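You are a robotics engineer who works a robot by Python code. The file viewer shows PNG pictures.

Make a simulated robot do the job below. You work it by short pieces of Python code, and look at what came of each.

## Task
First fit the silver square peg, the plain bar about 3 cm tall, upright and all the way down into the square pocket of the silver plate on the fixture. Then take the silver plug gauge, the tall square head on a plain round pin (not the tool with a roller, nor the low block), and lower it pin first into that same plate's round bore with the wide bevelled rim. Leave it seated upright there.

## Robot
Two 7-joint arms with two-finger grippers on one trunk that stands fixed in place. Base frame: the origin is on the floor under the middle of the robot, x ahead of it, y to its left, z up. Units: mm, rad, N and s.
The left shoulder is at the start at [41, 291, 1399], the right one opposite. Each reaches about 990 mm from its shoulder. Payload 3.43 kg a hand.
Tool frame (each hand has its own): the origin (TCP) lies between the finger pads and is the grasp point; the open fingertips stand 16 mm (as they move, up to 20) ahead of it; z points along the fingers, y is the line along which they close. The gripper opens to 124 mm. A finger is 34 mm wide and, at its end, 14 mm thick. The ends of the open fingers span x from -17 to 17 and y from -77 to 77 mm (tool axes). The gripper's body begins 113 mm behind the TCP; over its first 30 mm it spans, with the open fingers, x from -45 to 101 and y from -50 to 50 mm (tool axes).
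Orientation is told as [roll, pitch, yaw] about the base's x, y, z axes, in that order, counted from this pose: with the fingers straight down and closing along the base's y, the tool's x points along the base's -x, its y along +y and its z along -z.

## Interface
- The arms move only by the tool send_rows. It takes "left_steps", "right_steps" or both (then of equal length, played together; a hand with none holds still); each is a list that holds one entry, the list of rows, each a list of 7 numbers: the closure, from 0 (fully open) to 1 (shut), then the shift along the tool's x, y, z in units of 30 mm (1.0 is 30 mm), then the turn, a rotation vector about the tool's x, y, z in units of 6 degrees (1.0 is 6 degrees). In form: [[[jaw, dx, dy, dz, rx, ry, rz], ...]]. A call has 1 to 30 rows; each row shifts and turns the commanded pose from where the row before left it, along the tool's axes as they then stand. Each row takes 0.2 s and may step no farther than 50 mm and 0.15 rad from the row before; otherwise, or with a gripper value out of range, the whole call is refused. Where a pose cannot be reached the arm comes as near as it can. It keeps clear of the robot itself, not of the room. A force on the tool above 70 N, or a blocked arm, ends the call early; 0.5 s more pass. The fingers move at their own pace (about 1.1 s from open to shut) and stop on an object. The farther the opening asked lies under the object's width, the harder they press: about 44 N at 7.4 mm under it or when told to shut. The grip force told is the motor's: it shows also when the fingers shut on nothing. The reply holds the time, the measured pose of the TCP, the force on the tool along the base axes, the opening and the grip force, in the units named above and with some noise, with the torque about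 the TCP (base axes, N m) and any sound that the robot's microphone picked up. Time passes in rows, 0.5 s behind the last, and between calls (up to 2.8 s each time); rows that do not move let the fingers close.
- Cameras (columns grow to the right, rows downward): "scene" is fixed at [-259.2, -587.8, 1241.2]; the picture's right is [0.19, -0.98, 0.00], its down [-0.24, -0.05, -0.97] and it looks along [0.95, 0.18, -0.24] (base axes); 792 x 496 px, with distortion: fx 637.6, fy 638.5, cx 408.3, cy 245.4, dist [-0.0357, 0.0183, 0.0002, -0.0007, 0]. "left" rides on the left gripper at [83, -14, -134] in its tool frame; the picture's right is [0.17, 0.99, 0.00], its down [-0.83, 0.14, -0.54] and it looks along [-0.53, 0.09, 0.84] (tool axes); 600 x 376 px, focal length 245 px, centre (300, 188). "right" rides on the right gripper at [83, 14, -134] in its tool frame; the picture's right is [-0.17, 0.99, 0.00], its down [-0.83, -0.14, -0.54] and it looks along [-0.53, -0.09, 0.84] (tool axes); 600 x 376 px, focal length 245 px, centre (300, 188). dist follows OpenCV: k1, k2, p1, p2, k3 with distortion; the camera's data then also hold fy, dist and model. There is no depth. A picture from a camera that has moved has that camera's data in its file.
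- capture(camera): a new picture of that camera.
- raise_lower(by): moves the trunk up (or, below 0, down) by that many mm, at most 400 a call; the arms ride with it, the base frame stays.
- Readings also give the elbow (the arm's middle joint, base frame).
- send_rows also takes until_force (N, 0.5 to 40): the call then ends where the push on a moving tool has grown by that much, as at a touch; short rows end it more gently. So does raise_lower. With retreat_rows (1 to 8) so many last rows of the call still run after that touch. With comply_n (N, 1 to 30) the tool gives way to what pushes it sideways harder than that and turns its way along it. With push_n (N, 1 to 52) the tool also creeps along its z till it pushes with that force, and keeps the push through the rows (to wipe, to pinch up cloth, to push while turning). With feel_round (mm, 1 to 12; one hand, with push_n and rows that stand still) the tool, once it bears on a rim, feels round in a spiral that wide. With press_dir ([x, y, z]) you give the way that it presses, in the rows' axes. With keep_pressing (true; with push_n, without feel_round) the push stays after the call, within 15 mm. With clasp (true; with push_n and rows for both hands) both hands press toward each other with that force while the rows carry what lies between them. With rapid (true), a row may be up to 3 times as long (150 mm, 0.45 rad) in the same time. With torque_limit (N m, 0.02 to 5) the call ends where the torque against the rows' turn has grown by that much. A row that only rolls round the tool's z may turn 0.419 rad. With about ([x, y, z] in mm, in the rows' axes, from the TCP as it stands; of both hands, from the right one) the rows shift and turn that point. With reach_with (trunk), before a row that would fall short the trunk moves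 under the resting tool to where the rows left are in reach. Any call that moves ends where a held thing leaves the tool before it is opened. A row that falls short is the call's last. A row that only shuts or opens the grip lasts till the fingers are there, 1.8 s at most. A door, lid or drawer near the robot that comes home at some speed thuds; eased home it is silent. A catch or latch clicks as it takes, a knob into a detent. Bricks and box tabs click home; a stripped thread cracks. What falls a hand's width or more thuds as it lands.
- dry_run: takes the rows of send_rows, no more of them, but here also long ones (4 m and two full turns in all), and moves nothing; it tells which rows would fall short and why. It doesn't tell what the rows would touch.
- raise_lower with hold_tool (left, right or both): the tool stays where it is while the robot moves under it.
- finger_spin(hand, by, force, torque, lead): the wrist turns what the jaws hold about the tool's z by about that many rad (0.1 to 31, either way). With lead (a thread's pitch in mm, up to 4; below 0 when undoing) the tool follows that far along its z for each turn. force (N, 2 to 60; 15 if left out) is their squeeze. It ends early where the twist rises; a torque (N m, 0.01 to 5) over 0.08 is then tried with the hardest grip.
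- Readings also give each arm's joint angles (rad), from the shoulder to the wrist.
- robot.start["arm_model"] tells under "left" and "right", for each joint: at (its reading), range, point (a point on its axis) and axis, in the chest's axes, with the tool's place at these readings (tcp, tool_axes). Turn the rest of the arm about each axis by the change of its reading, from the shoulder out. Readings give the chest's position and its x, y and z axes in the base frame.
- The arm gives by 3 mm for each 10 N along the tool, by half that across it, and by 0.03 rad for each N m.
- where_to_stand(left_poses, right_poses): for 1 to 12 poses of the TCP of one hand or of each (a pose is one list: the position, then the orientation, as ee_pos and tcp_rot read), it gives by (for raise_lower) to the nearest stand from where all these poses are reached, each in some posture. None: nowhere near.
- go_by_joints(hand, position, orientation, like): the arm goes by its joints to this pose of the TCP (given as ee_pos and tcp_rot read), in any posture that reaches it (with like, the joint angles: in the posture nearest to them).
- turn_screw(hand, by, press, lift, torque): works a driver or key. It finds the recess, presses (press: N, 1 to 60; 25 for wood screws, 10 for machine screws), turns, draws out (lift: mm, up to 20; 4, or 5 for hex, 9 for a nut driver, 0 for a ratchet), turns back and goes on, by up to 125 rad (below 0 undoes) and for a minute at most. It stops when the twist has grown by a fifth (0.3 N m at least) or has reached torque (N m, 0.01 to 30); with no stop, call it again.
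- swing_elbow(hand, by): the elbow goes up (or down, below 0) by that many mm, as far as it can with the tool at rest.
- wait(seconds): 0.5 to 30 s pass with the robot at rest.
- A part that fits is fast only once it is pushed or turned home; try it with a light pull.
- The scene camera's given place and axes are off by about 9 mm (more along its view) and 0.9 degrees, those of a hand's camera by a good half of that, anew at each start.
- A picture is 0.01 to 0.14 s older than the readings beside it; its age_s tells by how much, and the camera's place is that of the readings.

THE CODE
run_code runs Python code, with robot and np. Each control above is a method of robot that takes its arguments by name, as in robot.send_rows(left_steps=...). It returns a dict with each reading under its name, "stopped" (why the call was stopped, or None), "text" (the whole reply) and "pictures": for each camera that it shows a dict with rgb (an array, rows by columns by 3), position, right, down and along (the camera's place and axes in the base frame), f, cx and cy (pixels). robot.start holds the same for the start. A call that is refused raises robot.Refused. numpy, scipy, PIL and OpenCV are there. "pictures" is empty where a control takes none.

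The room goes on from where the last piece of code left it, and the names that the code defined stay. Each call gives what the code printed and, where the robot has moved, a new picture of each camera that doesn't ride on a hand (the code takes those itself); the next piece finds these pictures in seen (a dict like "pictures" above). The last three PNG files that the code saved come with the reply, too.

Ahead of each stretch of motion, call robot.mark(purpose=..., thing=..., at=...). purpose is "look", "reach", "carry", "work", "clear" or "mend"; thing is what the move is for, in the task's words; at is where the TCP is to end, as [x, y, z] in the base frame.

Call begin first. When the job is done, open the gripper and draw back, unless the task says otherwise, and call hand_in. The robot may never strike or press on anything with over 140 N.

Request:
begin()

```text
The code runs in /workdir/runs/start0.
t: 0.0
left_ee_pos: [512.8, -9.1, 1122.1]
left_tcp_rot: [0.001, 0.001, 0.0]
left_wrist_force: [-0.2, -0.5, 0.1]
left_moment: [0.0, -0.01, 0.03]
left_grip_width: 124.2
left_grasp_force: 0.1
left_joint angles: [2.049, -0.016, -1.71, 1.412, -1.459, 0.213, 2.997]
left_elbow: [419.4, 252.9, 1467.2]
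right_ee_pos: [436.2, -536.3, 1184.8]
right_tcp_rot: [0.0, 0.0, -0.001]
right_wrist_force: [0.1, 1.0, 0.0]
right_moment: [0.02, 0.01, 0.01]
right_grip_width: 124.2
right_grasp_force: 0.2
right_joint angles: [-0.147, 2.232, 0.215, 1.904, -1.077, 0.459, 2.239]
right_elbow: [170.9, -590.0, 1605.0]
trunk travel left (down, up): [-544.0, 47.0]
chest position: [22.2, -0.8, 1404.6]
chest axes: [[0.9594, -0.0002, -0.2821], [0.0002, 1.0, 0.0], [0.2821, -0.0001, 0.9594]]
at 0 s; pictures: scene
```

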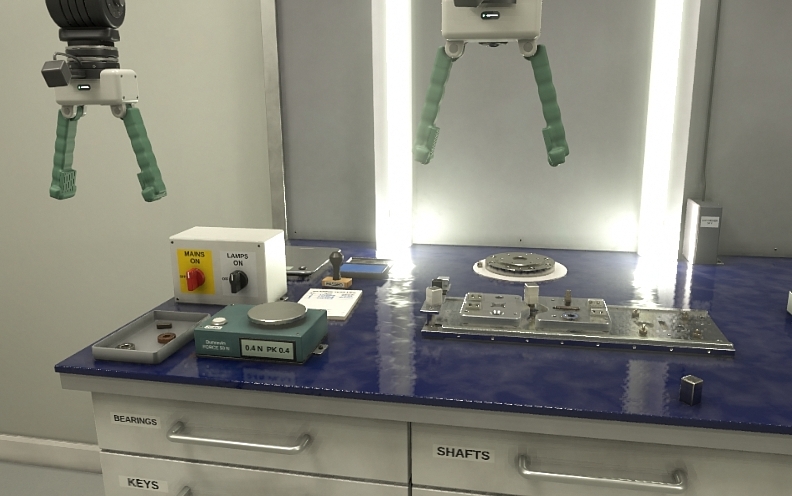

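```python
import numpy as np, cv2
from PIL import Image
print(robot.start.keys())
P={}
for c in ['scene','left','right']:
    r=robot.capture(camera=c)
    p=r['pictures'][c]; P[c]=p
    print(c,{k:v for k,v in p.items() if k!='rgb'})
def save(img,name,s=1,box=None):
    a=img
    if box: a=a[box[1]:box[3],box[0]:box[2]]
    a=cv2.resize(a,None,fx=s,fy=s,interpolation=cv2.INTER_CUBIC)
    Image.fromarray(a).save(name)
save(P['scene']['rgb'],'s.png',4,(400,240,760,420))
save(P['left']['rgb'],'l.png',2)
save(P['right']['rgb'],'r.png',2)
print(robot.start['arm_model'])
```

```text
dict_keys(['stopped', 'text', 't', 'left_ee_pos', 'left_tcp_rot', 'left_wrist_force', 'left_moment', 'left_grip_width', 'left_grasp_force', 'left_joint angles', 'left_elbow', 'right_ee_pos', 'right_tcp_rot', 'right_wrist_force', 'right_moment', 'right_grip_width', 'right_grasp_force', 'right_joint angles', 'right_elbow', 'trunk travel left (down, up)', 'chest position', 'chest axes', 'pictures', 'arm_model'])
scene {'position': array([-259.2, -587.8, 1241.2]), 'right': array([ 0.1908, -0.9816,  0.    ]), 'down': array([-0.2395, -0.0466, -0.9698]), 'along': array([ 0.952,  0.185, -0.244]), 'f': 637.6, 'cx': 408.3, 'cy': 245.4, 'fy': 638.5, 'dist': array([-0.0357,  0.0183,  0.0002, -0.0007,  0.    ]), 'model': 'radial', 'age_s': 0.098}
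left {'position': array([ 428.4,  -22.6, 1255.8]), 'right': array([-1.650e-01,  9.862e-01, -9.000e-04]), 'down': array([0.8303, 0.1394, 0.5395]), 'along': array([ 0.5323,  0.0882, -0.842 ]), 'f': 245.2, 'cx': 300.0, 'cy': 188.0, 'age_s': 0.113}
right {'position': array([ 353.5, -522.1, 1319.4]), 'right': array([0.166 , 0.9861, 0.0016]), 'down': array([ 0.83  , -0.1407,  0.5398]), 'along': array([ 0.5325, -0.0883, -0.8418]), 'f': 245.2, 'cx': 300.0, 'cy': 188.0, 'age_s': 0.093}
{'left': {'at': [2.04971, -0.01658, -1.71095, 1.4111, -1.45997, 0.2131, 2.99656], 'range': [[-1.15192, 2.96706], [-0.40143, 2.56563], [-2.56563, 2.56563], [0.03491, 2.51327], [-1.46608, 1.46608], [-2.00713, 2.00713], [-3.00197, 3.00197]], 'point': [[20.0, 216.1, 0.0], [20.0, 291.0, 0.0], [122.4, 289.1, 53.2], [363.1, 252.8, 173.1], [443.3, -12.1, 172.8], [481.5, -9.7, 102.3], [497.0, -9.7, 49.5]], 'axis': [[0.0, -1.0, 0.0], [-0.4608, 0.0, 0.8875], [-0.8874, 0.0165, -0.4607], [0.4583, 0.1397, -0.8777], [-0.8682, -0.1411, -0.4758], [-0.1385, 0.9895, -0.0408], [-0.2822, 0.0001, 0.9594]], 'slides': [False, False, False, False, False, False, False], 'tcp': [550.7, -9.7, -132.8], 'tool_axes': [[-0.9594, 0.0002, -0.2822], [0.0002, 1.0, 0.0], [0.2822, -0.0001, -0.9594]]}, 'right': {'at': [-0.14608, 2.2314, 0.2145, 1.90346, -1.07704, 0.4585, 2.23978], 'range': [[-1.15192, 2.96706], [-0.40143, 2.56563], [-2.56563, 2.56563], [0.03491, 2.51327], [-1.46608, 1.46608], [-2.00713, 2.00713], [-3.00197, 3.00197]], 'point': [[20.0, -216.0, 0.0], [20.0, -291.0, 0.0], [30.3, -382.1, 70.1], [86.2, -590.6, 234.4], [348.8, -508.4, 204.8], [390.3, -536.2, 142.0], [405.9, -536.2, 89.3]], 'axis': [[0.0, -1.0, 0.0], [-0.9894, 0.0, 0.1455], [0.0893, -0.7896, 0.6071], [-0.0984, 0.5996, 0.7943], [0.4081, -0.7037, 0.5817], [0.7526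, 0.6199, 0.2219], [0.2828, 0.0001, -0.9592]], 'slides': [False, False, False, False, False, False, False], 'tcp': [459.6, -536.2, -93.0], 'tool_axes': [[-0.9592, 0.0004, -0.2828], [0.0003, 1.0, 0.0002], [0.2828, 0.0001, -0.9592]]}}
at 0 s; pictures: s.png, l.png, r.png
```

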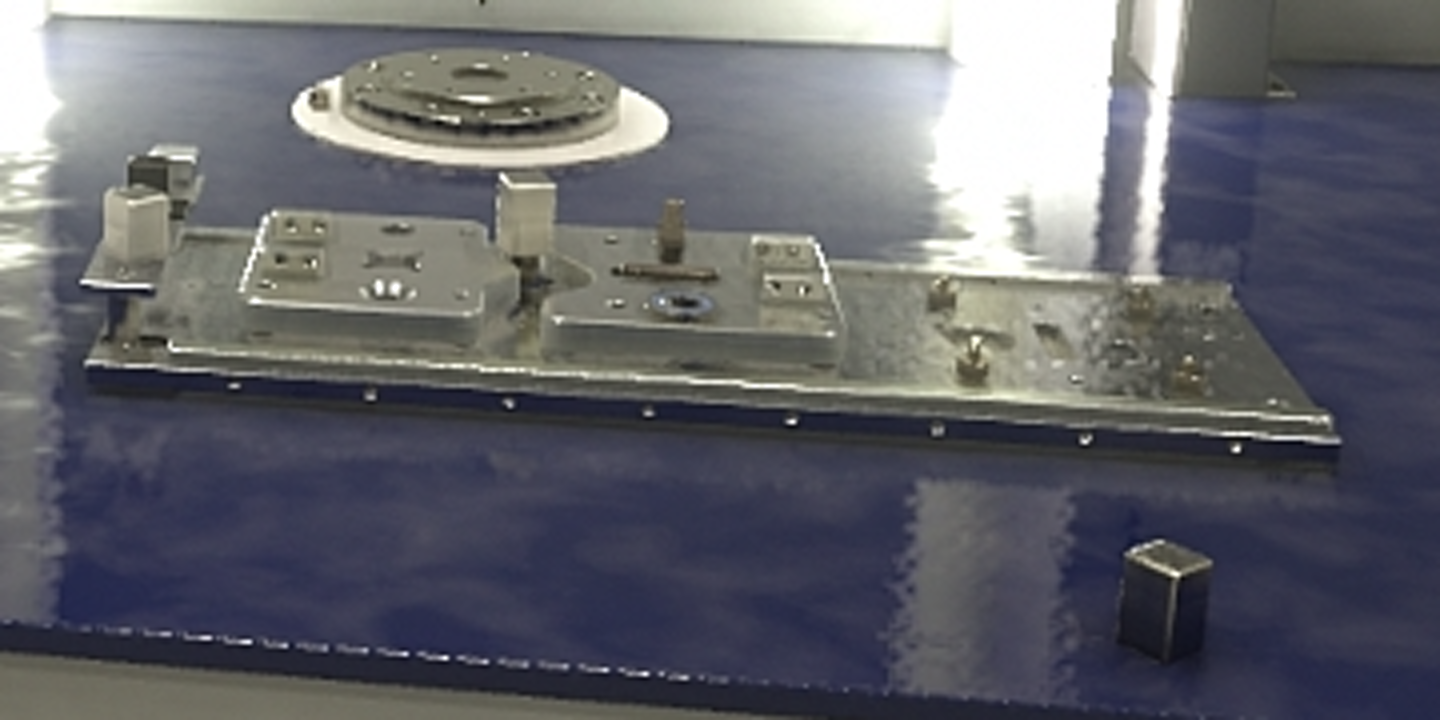

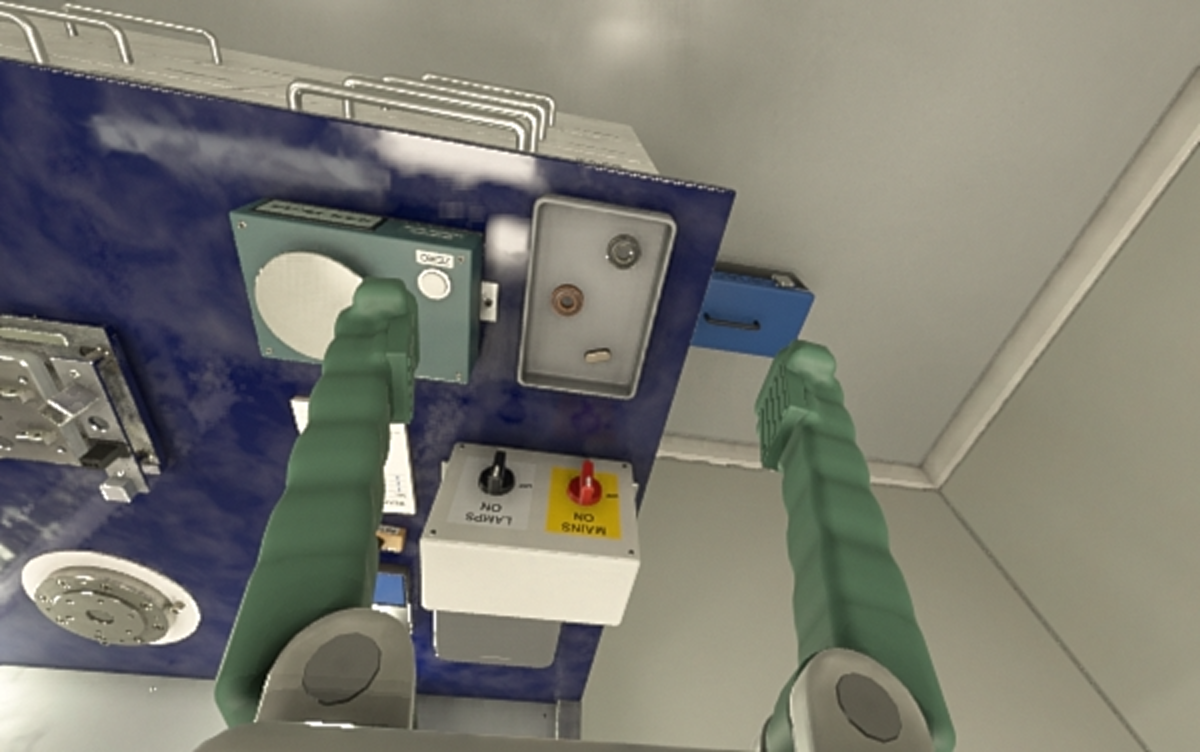

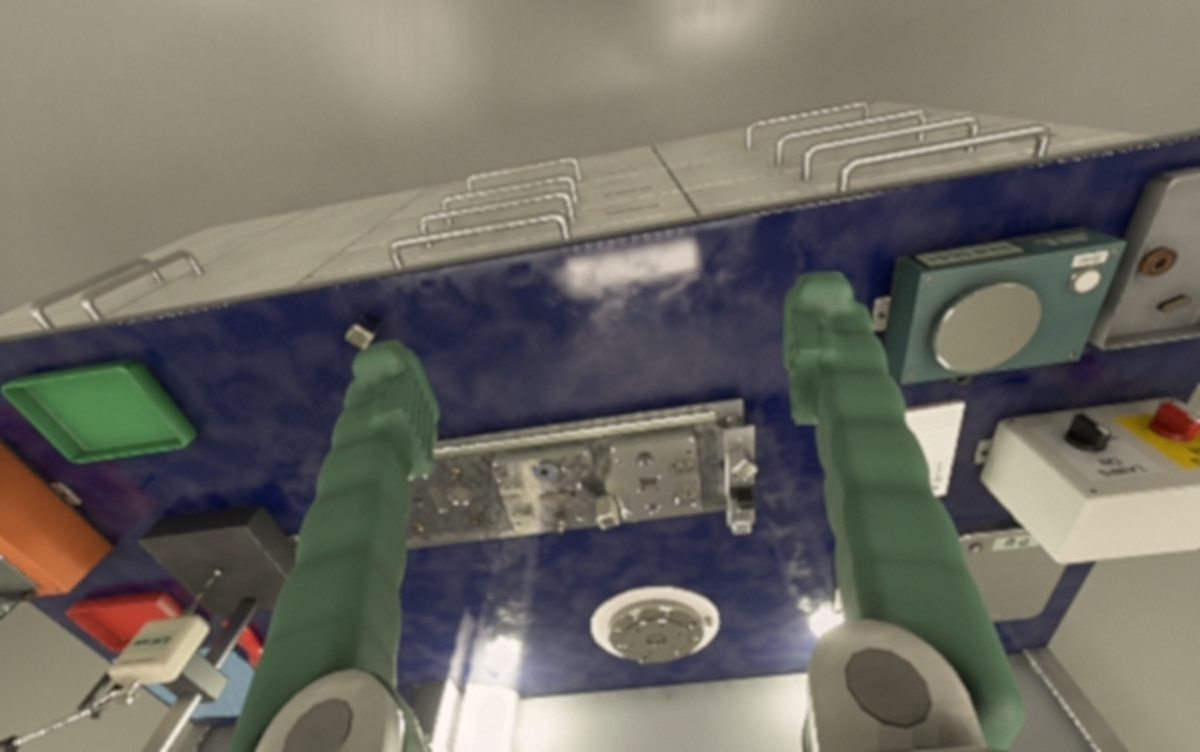

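```python
def ray(p,u,v):
    if 'dist' in p:
        K=np.array([[p['f'],0,p['cx']],[0,p['fy'],p['cy']],[0,0,1]])
        x,y=cv2.undistortPoints(np.array([[[u,v]]],float),K,np.array(p['dist']))[0,0]
    else:
        x=(u-p['cx'])/p['f']; y=(v-p['cy'])/p['f']
    d=x*np.array(p['right'])+y*np.array(p['down'])+np.array(p['along'])
    return np.array(p['position'],float),d/np.linalg.norm(d)
def onz(p,u,v,z):
    o,d=ray(p,u,v); return o+d*(z-o[2])/d[2]
def tri(*obs):
    A=np.zeros((3,3));b=np.zeros(3);rs=[]
    for p,u,v in obs:
        o,d=ray(p,u,v);M=np.eye(3)-np.outer(d,d);A+=M;b+=M@o;rs.append((o,M))
    X=np.linalg.solve(A,b)
    return X,[round(float(np.linalg.norm(M@(X-o))),1) for o,M in rs]
def proj(p,X):
    X=np.asarray(X,float)-p['position']
    x=X@p['right'];y=X@p['down'];z=X@p['along']
    x=x/z;y=y/z
    if 'dist' in p:
        k1,k2,p1,p2,k3=p['dist'];r2=x*x+y*y;s=1+k1*r2+k2*r2*r2
        x,y=x*s+2*p1*x*y+p2*(r2+2*x*x),y*s+p1*(r2+2*y*y)+2*p2*x*y
        return np.stack([x*p['f']+p['cx'],y*p['fy']+p['cy']],-1)
    return np.stack([x*p['f']+p['cx'],y*p['f']+p['cy']],-1)
def avg(c,n=8):
    ps=[robot.capture(camera=c)['pictures'][c] for i in range(n)]
    p=dict(ps[-1]); p['rgb']=np.clip(np.mean([q['rgb'].astype(float) for q in ps],0)+.5,0,255).astype(np.uint8)
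    for k in ['position','right','down','along']: p[k]=np.mean([q[k] for q in ps],0)
    return p
def zoom(p,box,s,name,grid=10,gamma=1,pts=None):
    a=p['rgb'][box[1]:box[3],box[0]:box[2]]
    a=(255*(a/255.)**gamma).astype(np.uint8)
    a=cv2.resize(a,None,fx=s,fy=s,interpolation=cv2.INTER_CUBIC).copy()
    if grid:
        for u in range(-(-box[0]//grid)*grid,box[2],grid):
            x=int((u-box[0]+.5)*s); cv2.line(a,(x,0),(x,8),(255,255,0),1); cv2.putText(a,str(u),(x-12,20),0,.4,(255,255,0),1)
        for v in range(-(-box[1]//grid)*grid,box[3],grid):
            y=int((v-box[1]+.5)*s); cv2.line(a,(0,y),(8,y),(255,255,0),1); cv2.putText(a,str(v),(10,y+4),0,.4,(255,255,0),1)
    if pts is not None:
        for u,v in pts:
            cv2.circle(a,(int((u-box[0]+.5)*s),int((v-box[1]+.5)*s)),2,(255,0,0),-1)
    Image.fromarray(a).save(name)
S0=avg('scene');R0=avg('right');L0=avg('left')
zoom(S0,(410,265,570,345),9,'a.png')
zoom(R0,(240,190,390,275),9,'b.png')
zoom(L0,(0,145,100,265),8,'c.png')
```

```text
at 0 s; pictures: a.png, b.png, c.png
```

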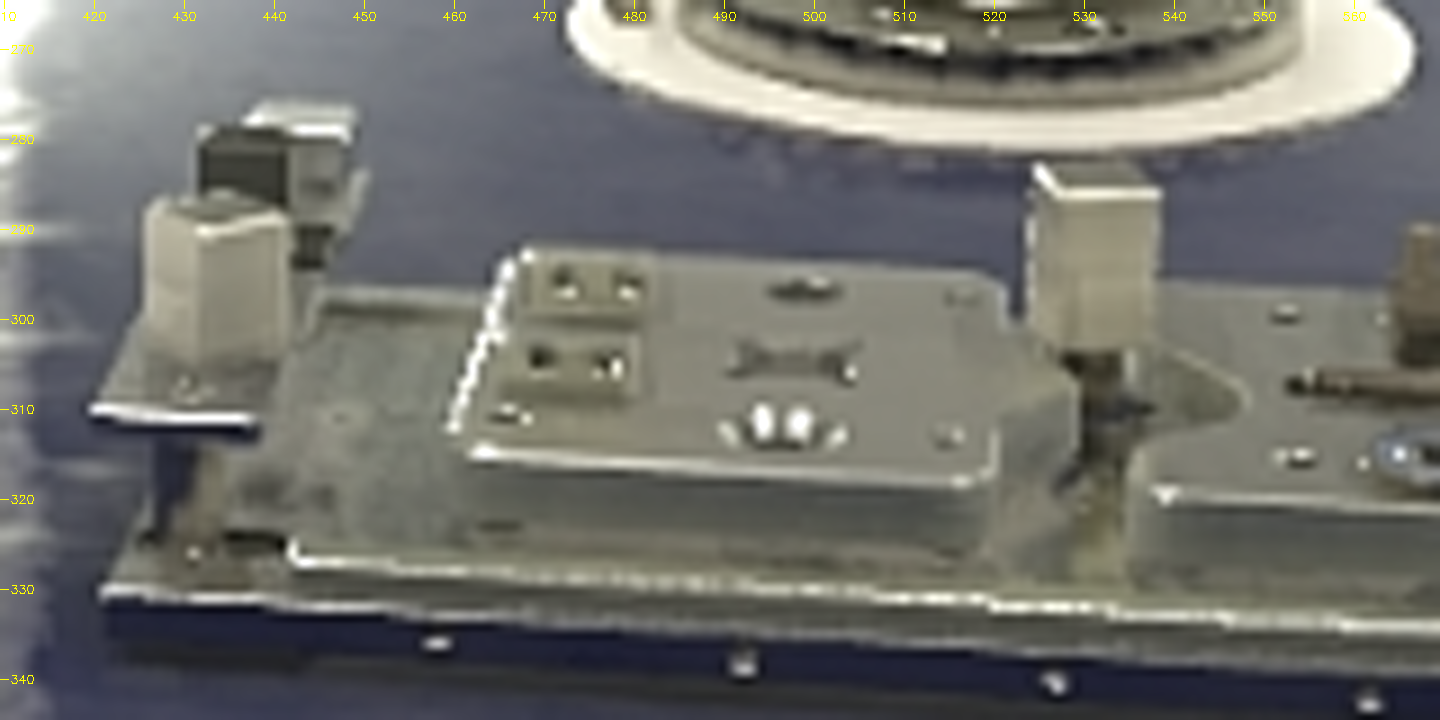

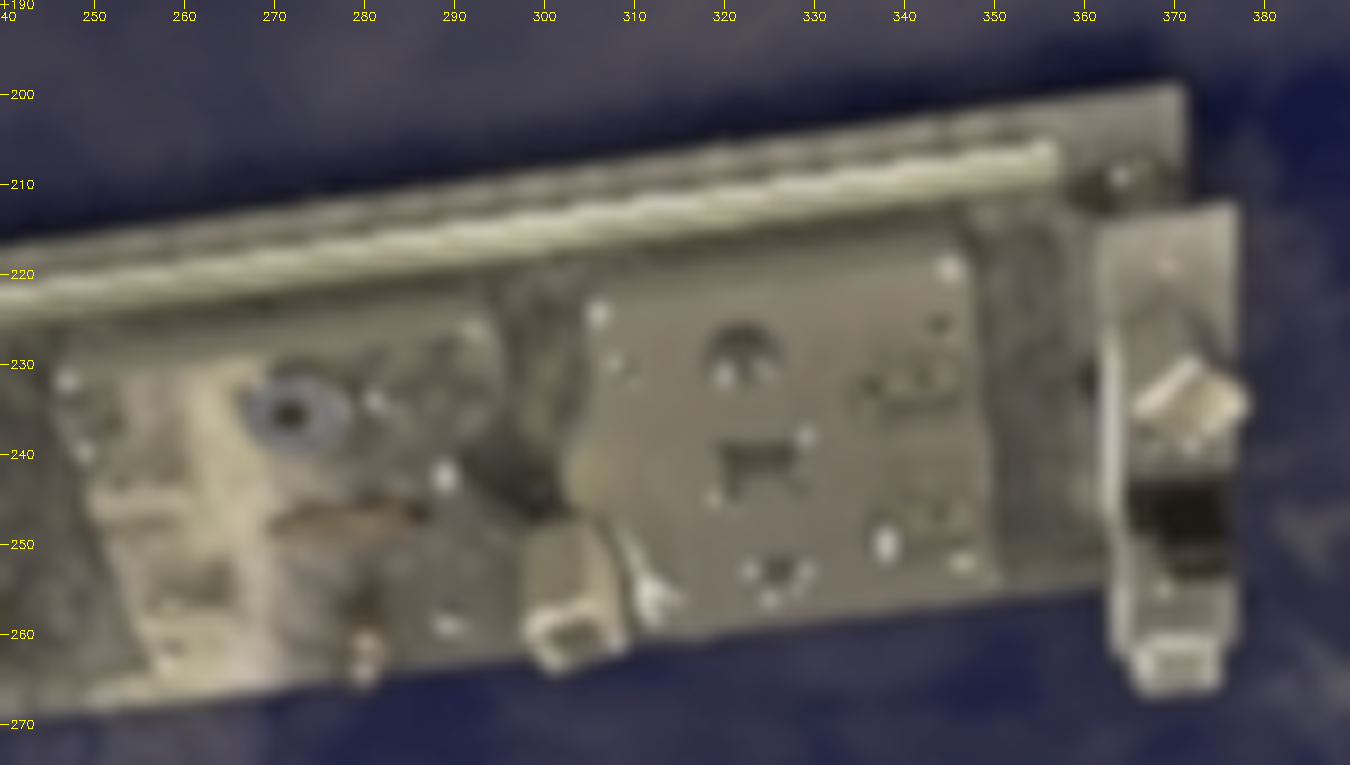

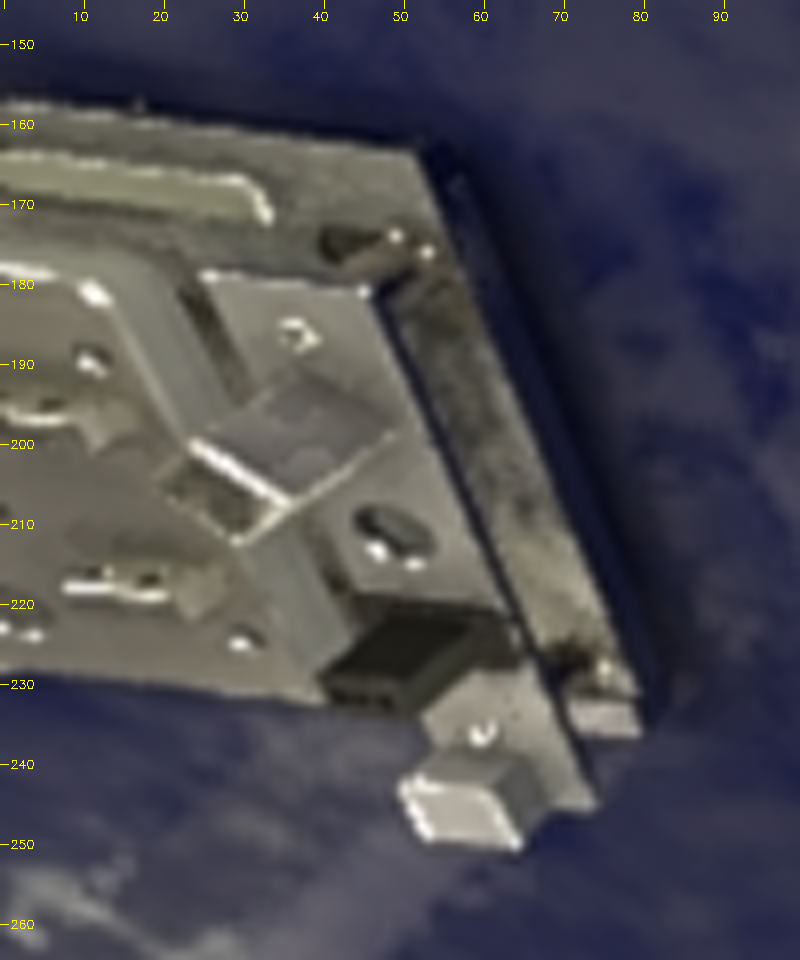

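```python
print('bore',tri((S0,496.5,312),(R0,322,229.5)))
print('pocket',tri((S0,497.5,304.5),(R0,324,241.5)))
print('small',tri((S0,499,297),(R0,326,253)))
print('rack head top',tri((S0,433.5,288),(R0,372,235.5)),tri((L0,27,206),(R0,372,235.5)),tri((S0,433.5,288),(L0,27,206)))
print('mid head top',tri((S0,531,284.5),(R0,303,260.3)))
print('low block',tri((S0,443,277.5),(R0,370,263.5)),tri((L0,57,246.5),(R0,370,263.5)))
print('base corner',tri((S0,421,330),(R0,371,199)),tri((L0,51.5,163.5),(R0,371,199)))
print('rack corner',tri((S0,420,310),(R0,377,212.5)),tri((L0,46,181),(R0,377,212.5)))
zoom(S0,(665,360,720,415),14,'a.png')
zoom(R0,(160,145,210,190),16,'b.png')
zoom(S0,(520,270,750,360),6,'c.png')
```

```text
bore (array([ 766.31542772, -538.28493988,  869.53254778]), [2.0, 2.0])
pocket (array([ 808.81354067, -537.85103379,  868.17004614]), [1.7, 1.7])
small (array([ 852.14952726, -537.77331166,  867.51707978]), [2.1, 2.1])
rack head top (array([ 771.53828413, -427.80341543,  904.27891128]), [3.7, 3.7]) (array([ 745.48928414, -430.08785751,  929.47375976]), [0.5, 0.5]) (array([ 750.70148101, -437.38199172,  916.37018538]), [5.9, 5.9])
mid head top (array([ 831.04775818, -594.99206515,  901.32303256]), [0.8, 0.8])
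low block (array([ 887.08021844, -429.16178821,  888.21773734]), [2.8, 2.8]) (array([ 855.64797547, -432.078701  ,  914.46433135]), [0.7, 0.7])
base corner (array([ 706.77550123, -417.15892493,  852.14858929]), [4.2, 4.2]) (array([ 691.41580842, -417.80313829,  873.21217627]), [0.5, 0.5])
rack corner (array([ 726.06734566, -411.30411661,  879.80556497]), [4.8, 4.8]) (array([ 709.91967033, -411.58316665,  899.9747779 ]), [0.6, 0.6])
at 0 s; pictures: a.png, b.png, c.png
```

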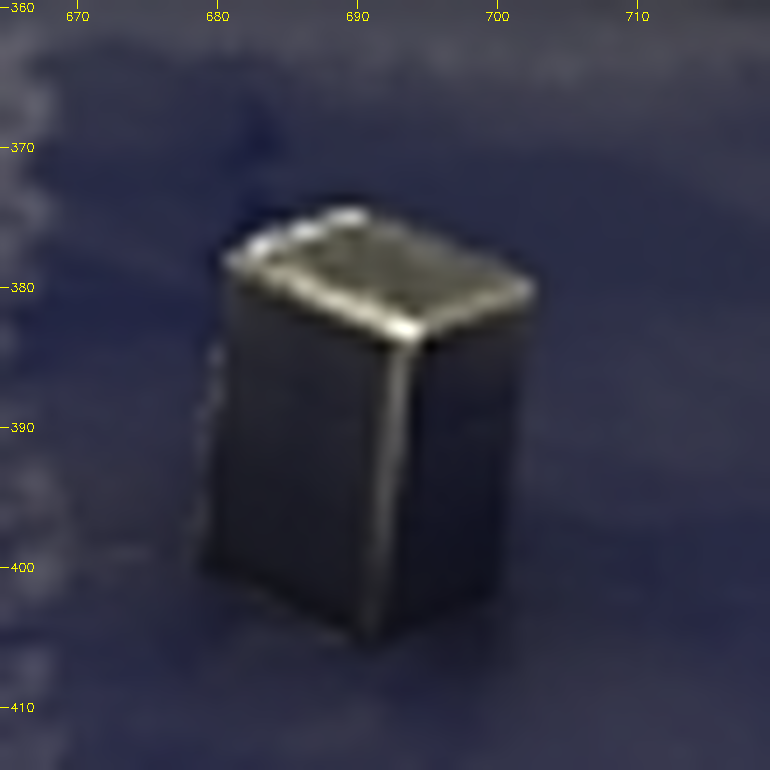

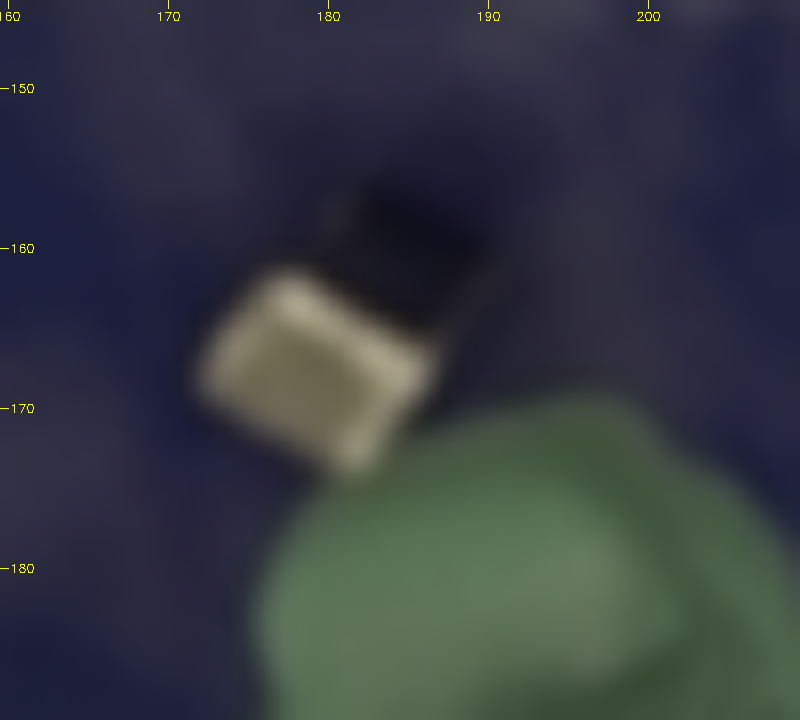

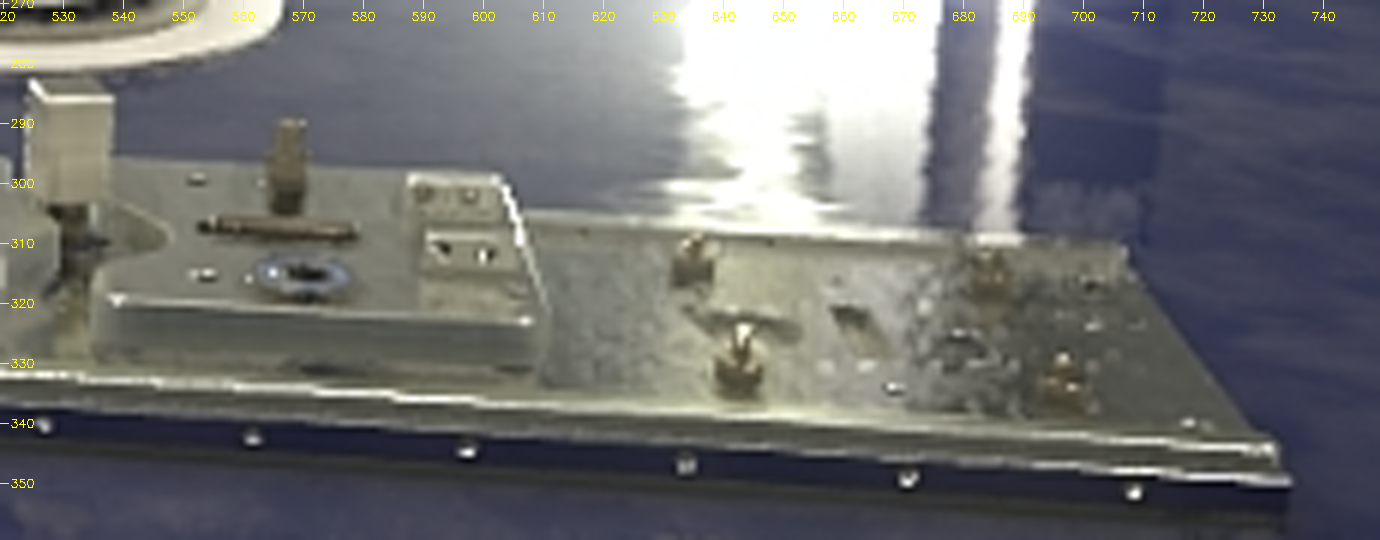

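```python
cs=[((693.5,383.5),(177.5,162)),((680.5,378),(186.7,167.3)),((689.5,374.7),(182,174)),((702.5,380.2),(172,168))]
for a,b in cs: print(tri((S0,*a),(R0,*b)))
for z in (875,885,895):
    print(z,[np.round(onz(R0,*b,z)[:2],1) for a,b in cs]); print(z,[np.round(onz(S0,*a,z)[:2],1) for a,b in cs])
zoom(S0,(40,200,400,400),4,'a.png',grid=20)
zoom(R0,(400,60,600,320),5,'b.png',grid=20)
zoom(L0,(100,60,400,340),4,'c.png',grid=20)
```

```text
(array([ 532.15906114, -802.39353078,  875.18843463]), [0.7, 0.7])
(array([ 546.89893547, -789.59358466,  874.61209689]), [0.9, 0.9])
(array([ 559.67294935, -804.29758652,  874.96742681]), [0.1, 0.1])
(array([ 542.05192801, -816.57979015,  876.90676836]), [0.6, 0.6])
875 [array([ 532.1, -801.6]), array([ 546.5, -788.3]), array([ 559.7, -804.4]), array([ 543. , -818.6])]
875 [array([ 533.4, -803.4]), array([ 547.1, -790.4]), array([ 559.5, -804.2]), array([ 545.5, -817. ])]
885 [array([ 528. , -795.4]), array([ 542.2, -782.4]), array([ 555. , -798.1]), array([ 538.8, -811.9])]
885 [array([ 511.8, -797.5]), array([ 525. , -784.8]), array([ 537.1, -798.2]), array([ 523.5, -810.8])]
895 [array([ 524. , -789.1]), array([ 537.8, -776.4]), array([ 550.4, -791.7]), array([ 534.5, -805.3])]
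895 [array([ 490.1, -791.6]), array([ 503. , -779.3]), array([ 514.8, -792.3]), array([ 501.5, -804.5])]
at 0 s; pictures: a.png, b.png, c.png
```

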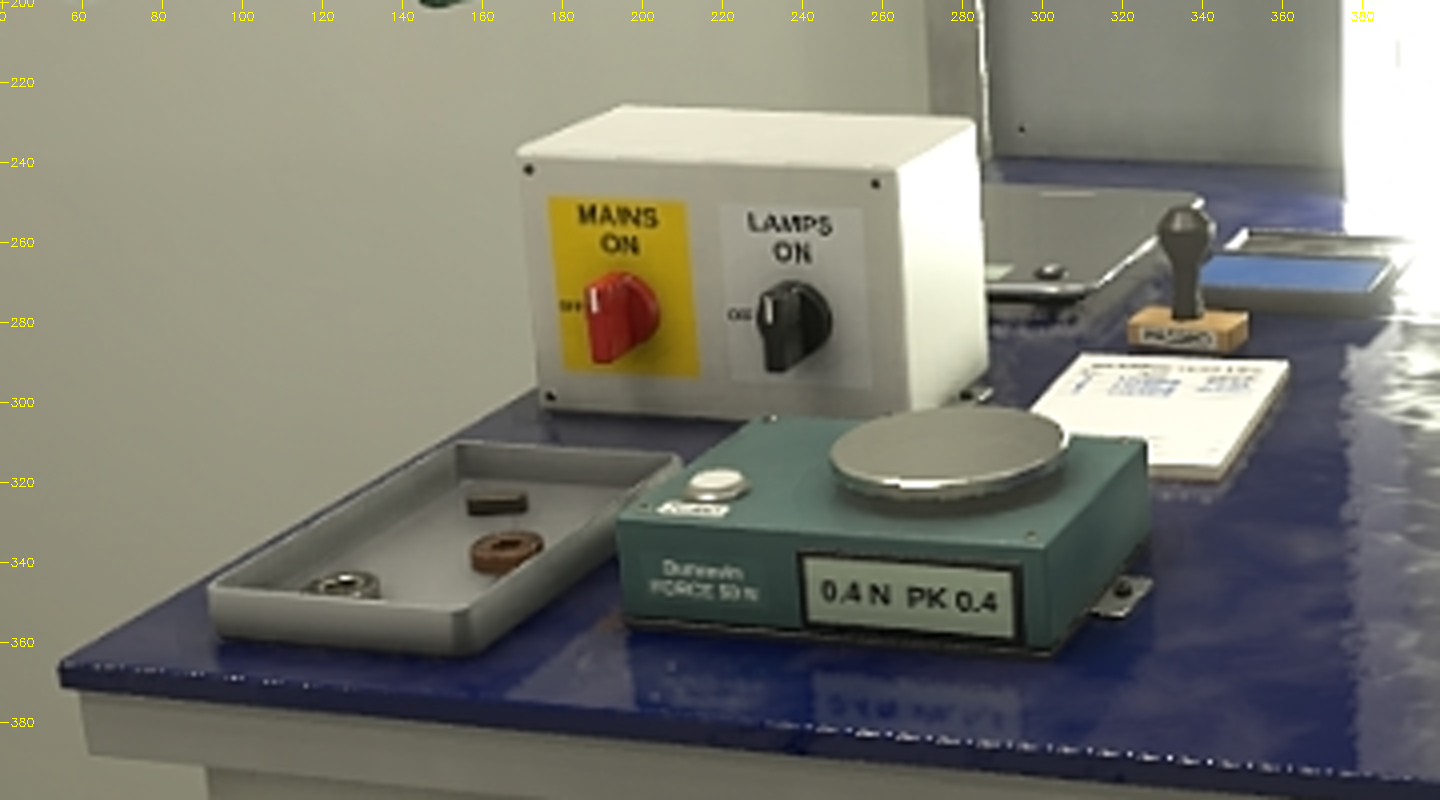

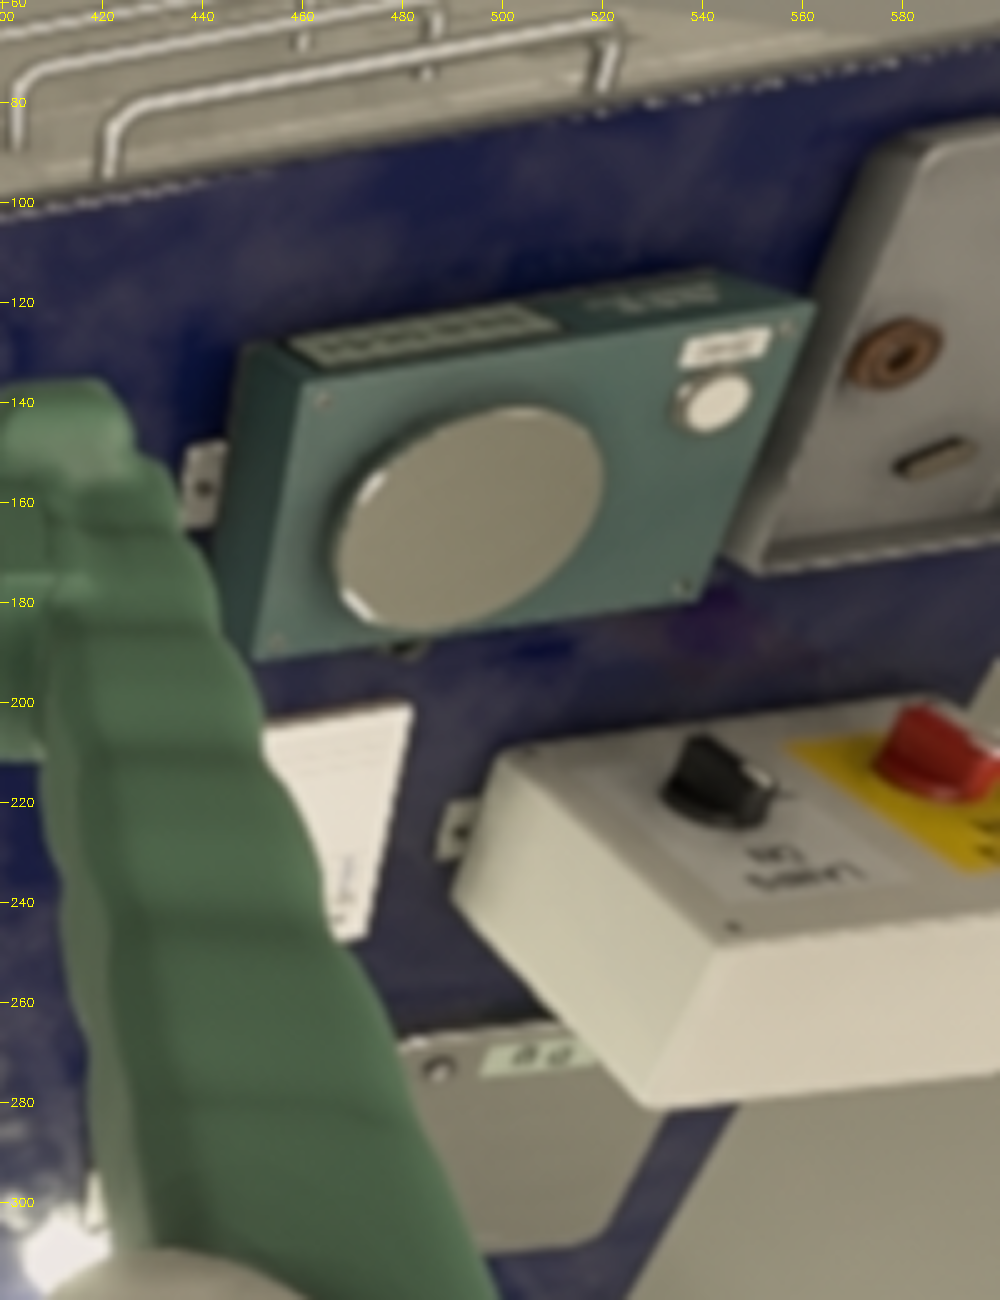

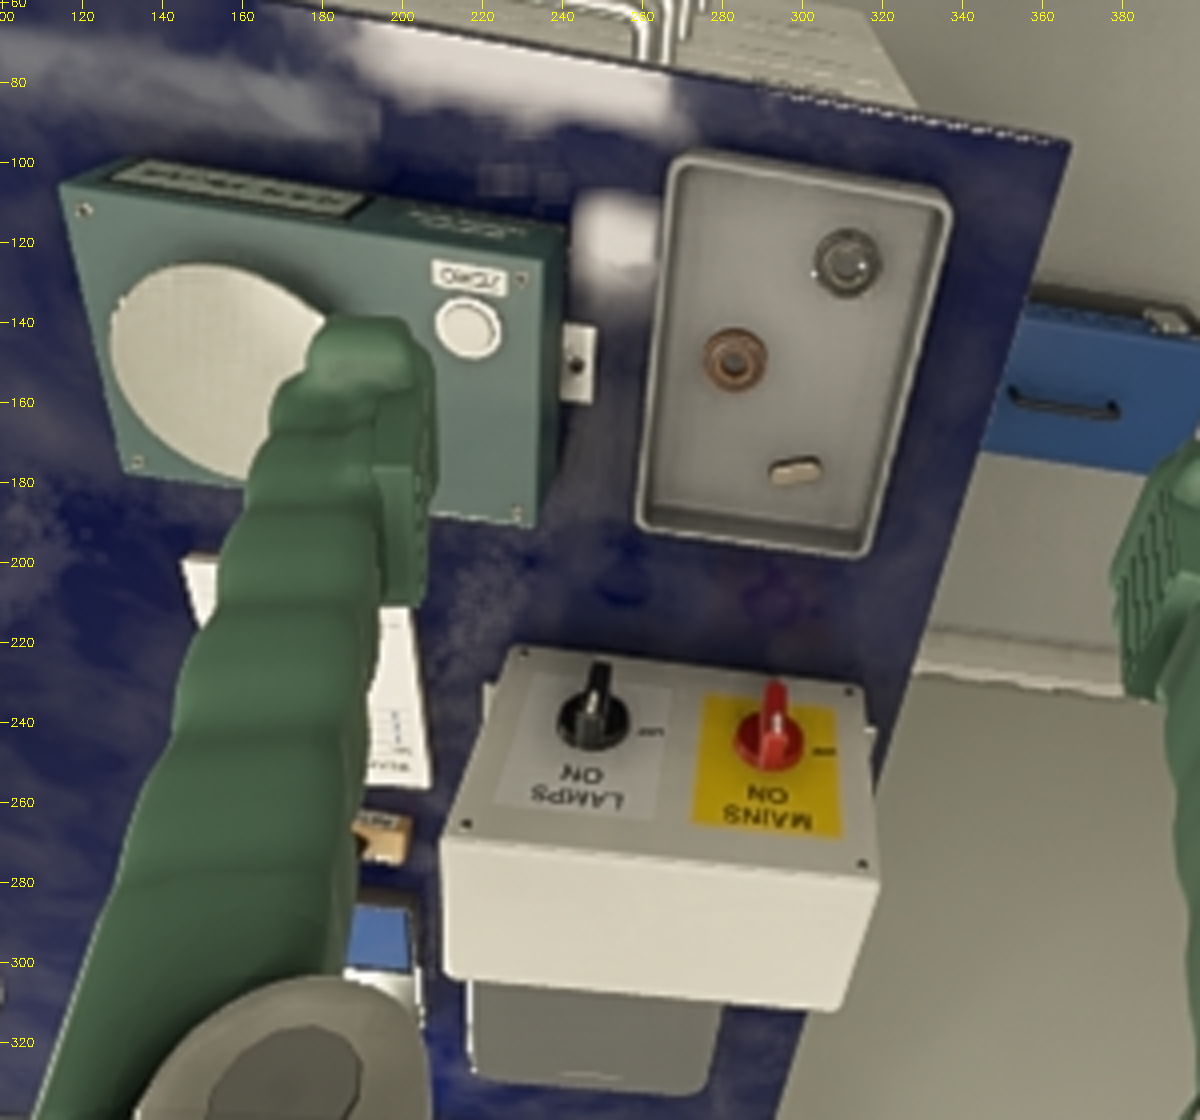

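```python
from scipy.spatial.transform import Rotation as Rot
RD=np.diag([-1.,1,-1])
def Rof(rpy): return Rot.from_euler('xyz',rpy).as_matrix()@RD
st=robot.capture(camera='scene')
def tipc(h,st):
    R=Rof(st[h+'_tcp_rot']);t=np.array(st[h+'_ee_pos'])
    return [t+R@np.array([x,y,16]) for x in(-17,17) for y in (-77,-62,62,77)]
print(st.keys())
zoom(S0,(400,20,580,180),7,'a.png',pts=proj(S0,tipc('right',robot.start)))
zoom(S0,(30,50,190,215),7,'b.png',pts=proj(S0,tipc('left',robot.start)))
zoom(R0,(100,110,500,376),3,'c.png',grid=20,pts=proj(R0,tipc('right',robot.start)))
```

```text
dict_keys(['stopped', 'text', 'taken', 'pictures'])
at 0 s; pictures: a.png, b.png, c.png
```

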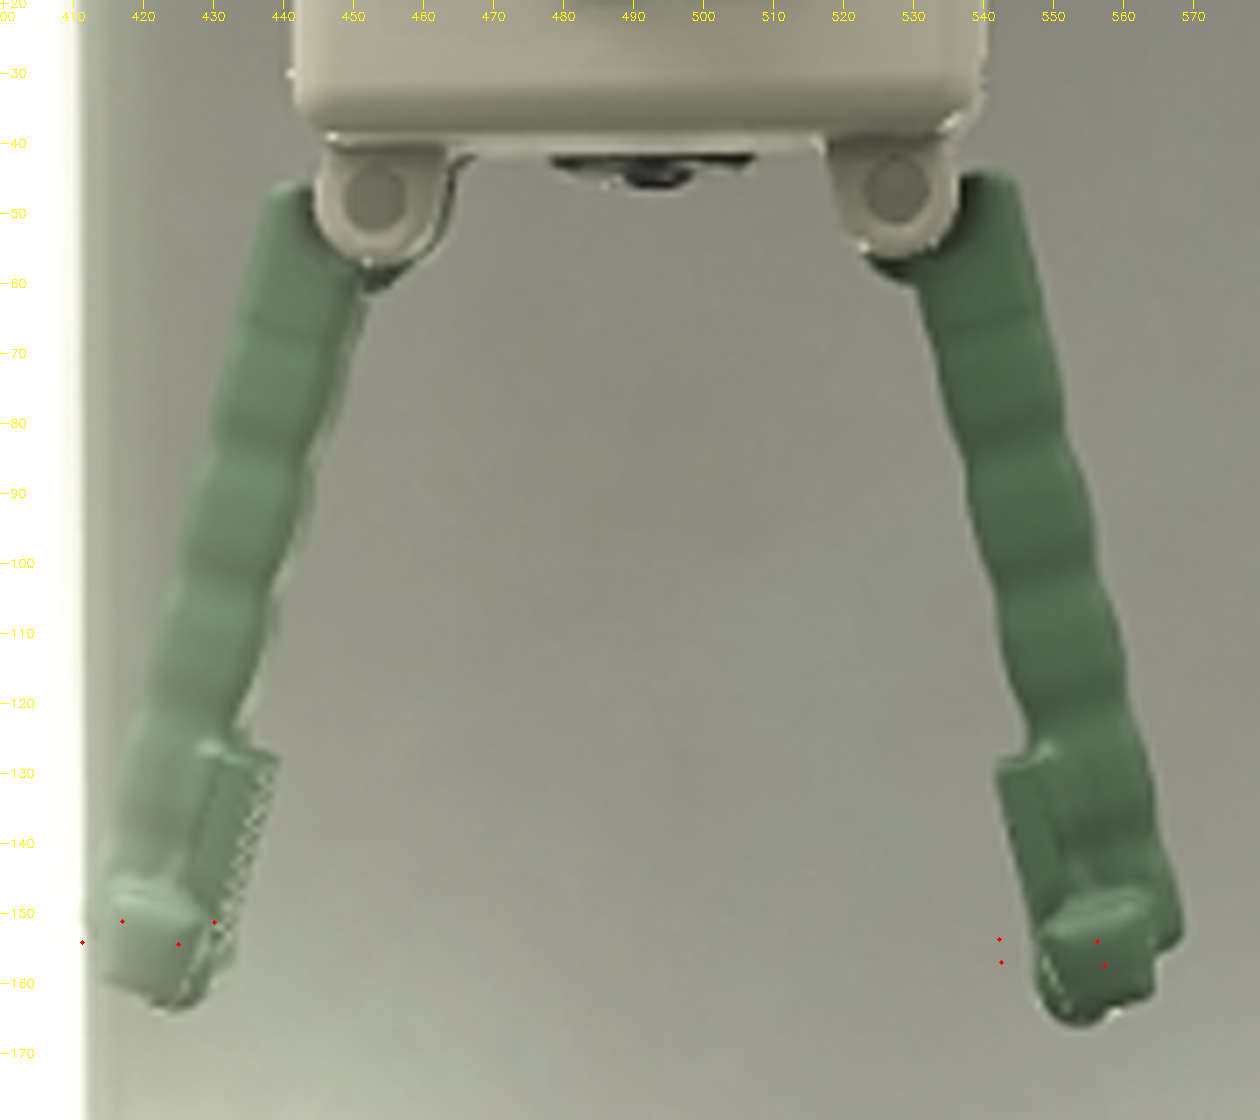

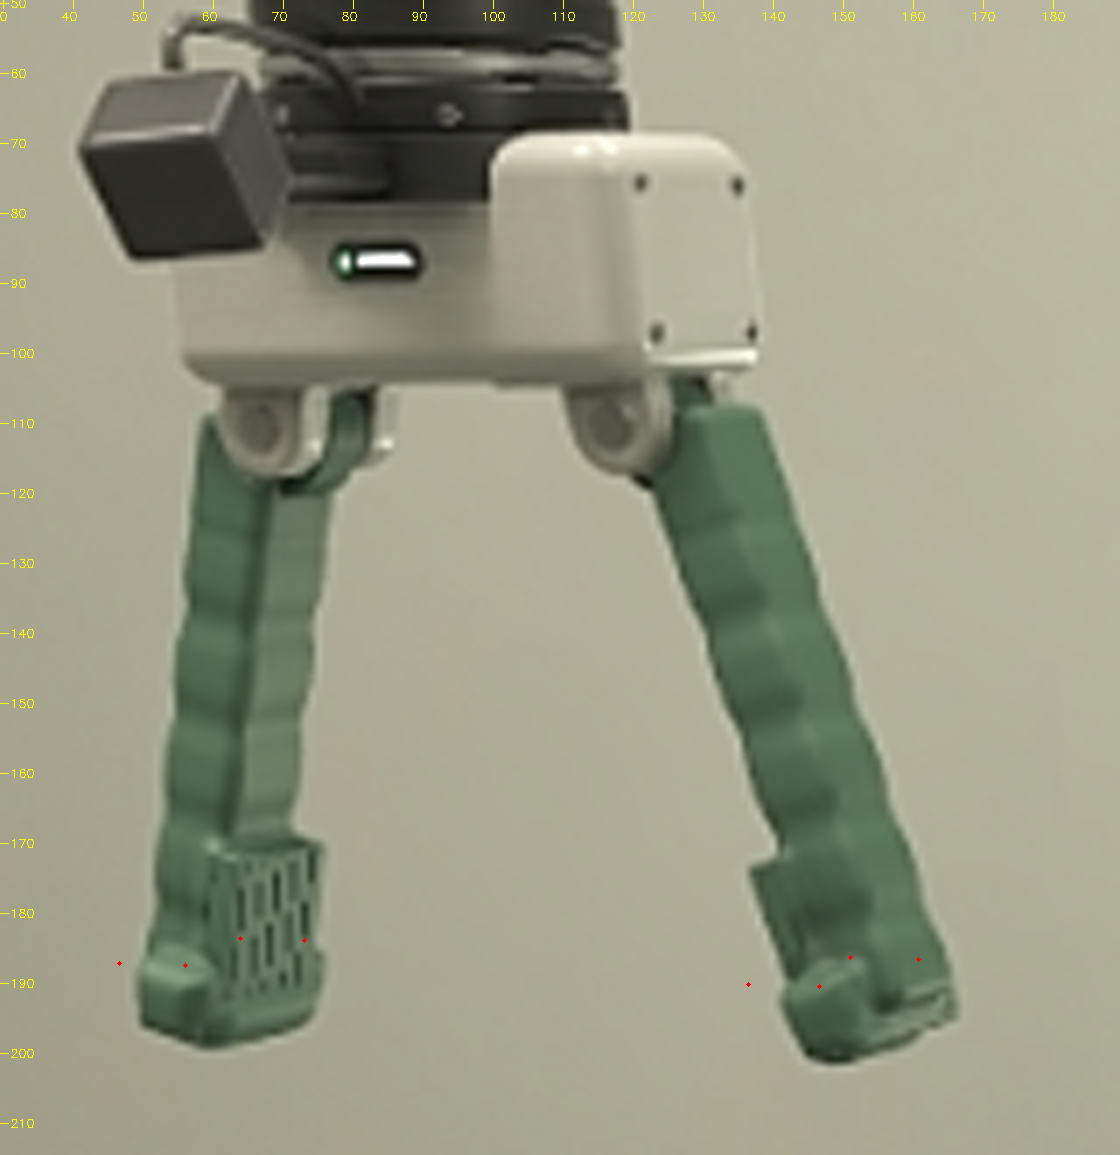

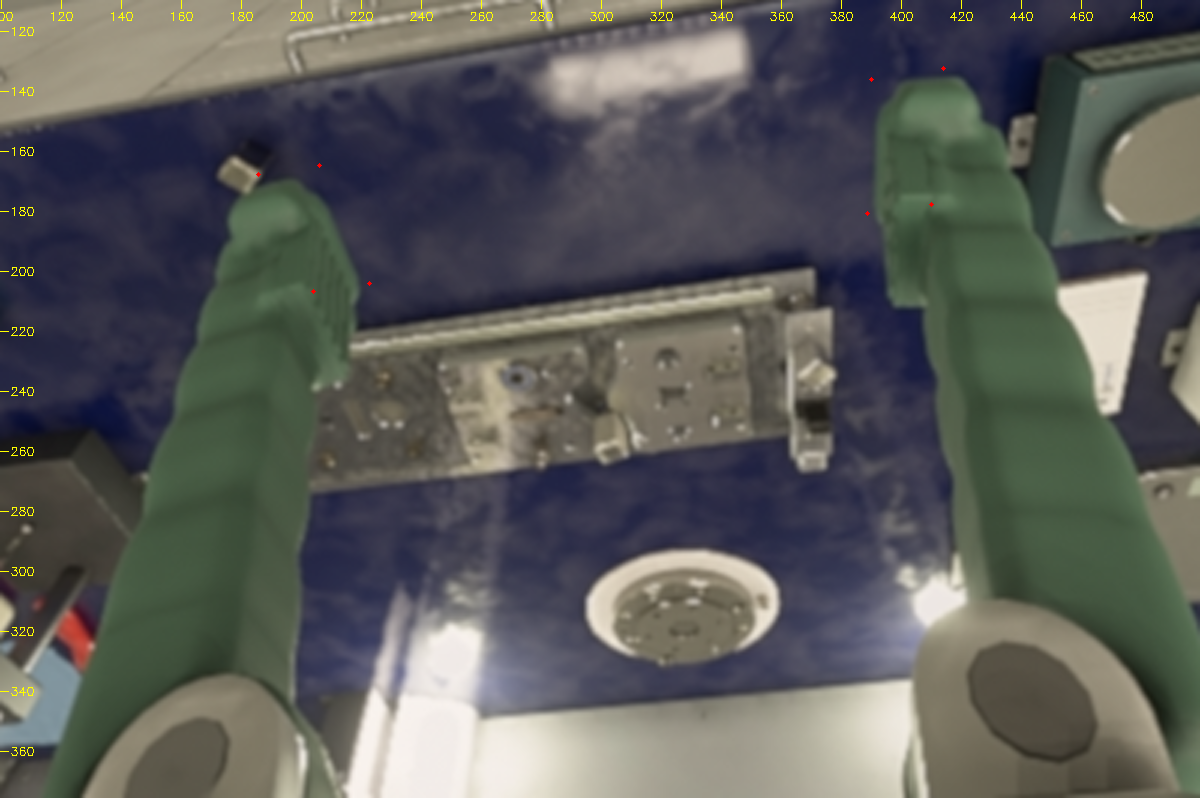

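```python
zoom(R0,(120,320,220,376),10,'a.png')
zoom(R0,(400,300,500,376),10,'b.png')
zoom(L0,(130,300,470,376),4,'c.png')
for h,p in (('right',R0),('left',L0)):
    R=Rof(robot.start[h+'_tcp_rot']);t=np.array(robot.start[h+'_ee_pos'])
    print(R.T@(p['position']-t),R.T@p['right'],R.T@p['down'],R.T@p['along'])
print(st['taken'],st['text'])
```

```text
[  82.71415865   14.11729291 -134.6       ] [-0.16501382  0.98626551 -0.0016    ] [-0.83014028 -0.13986993 -0.5398    ] [-0.53258803 -0.08776746  0.8418    ]
[  84.53365778  -13.36637774 -133.62896635] [0.16499902 0.98619844 0.0020512 ] [-0.82976008  0.13994026 -0.54019036] [-0.53314173  0.08735849  0.84155506]
 taken
at 0 s; pictures: a.png, b.png, c.png
```

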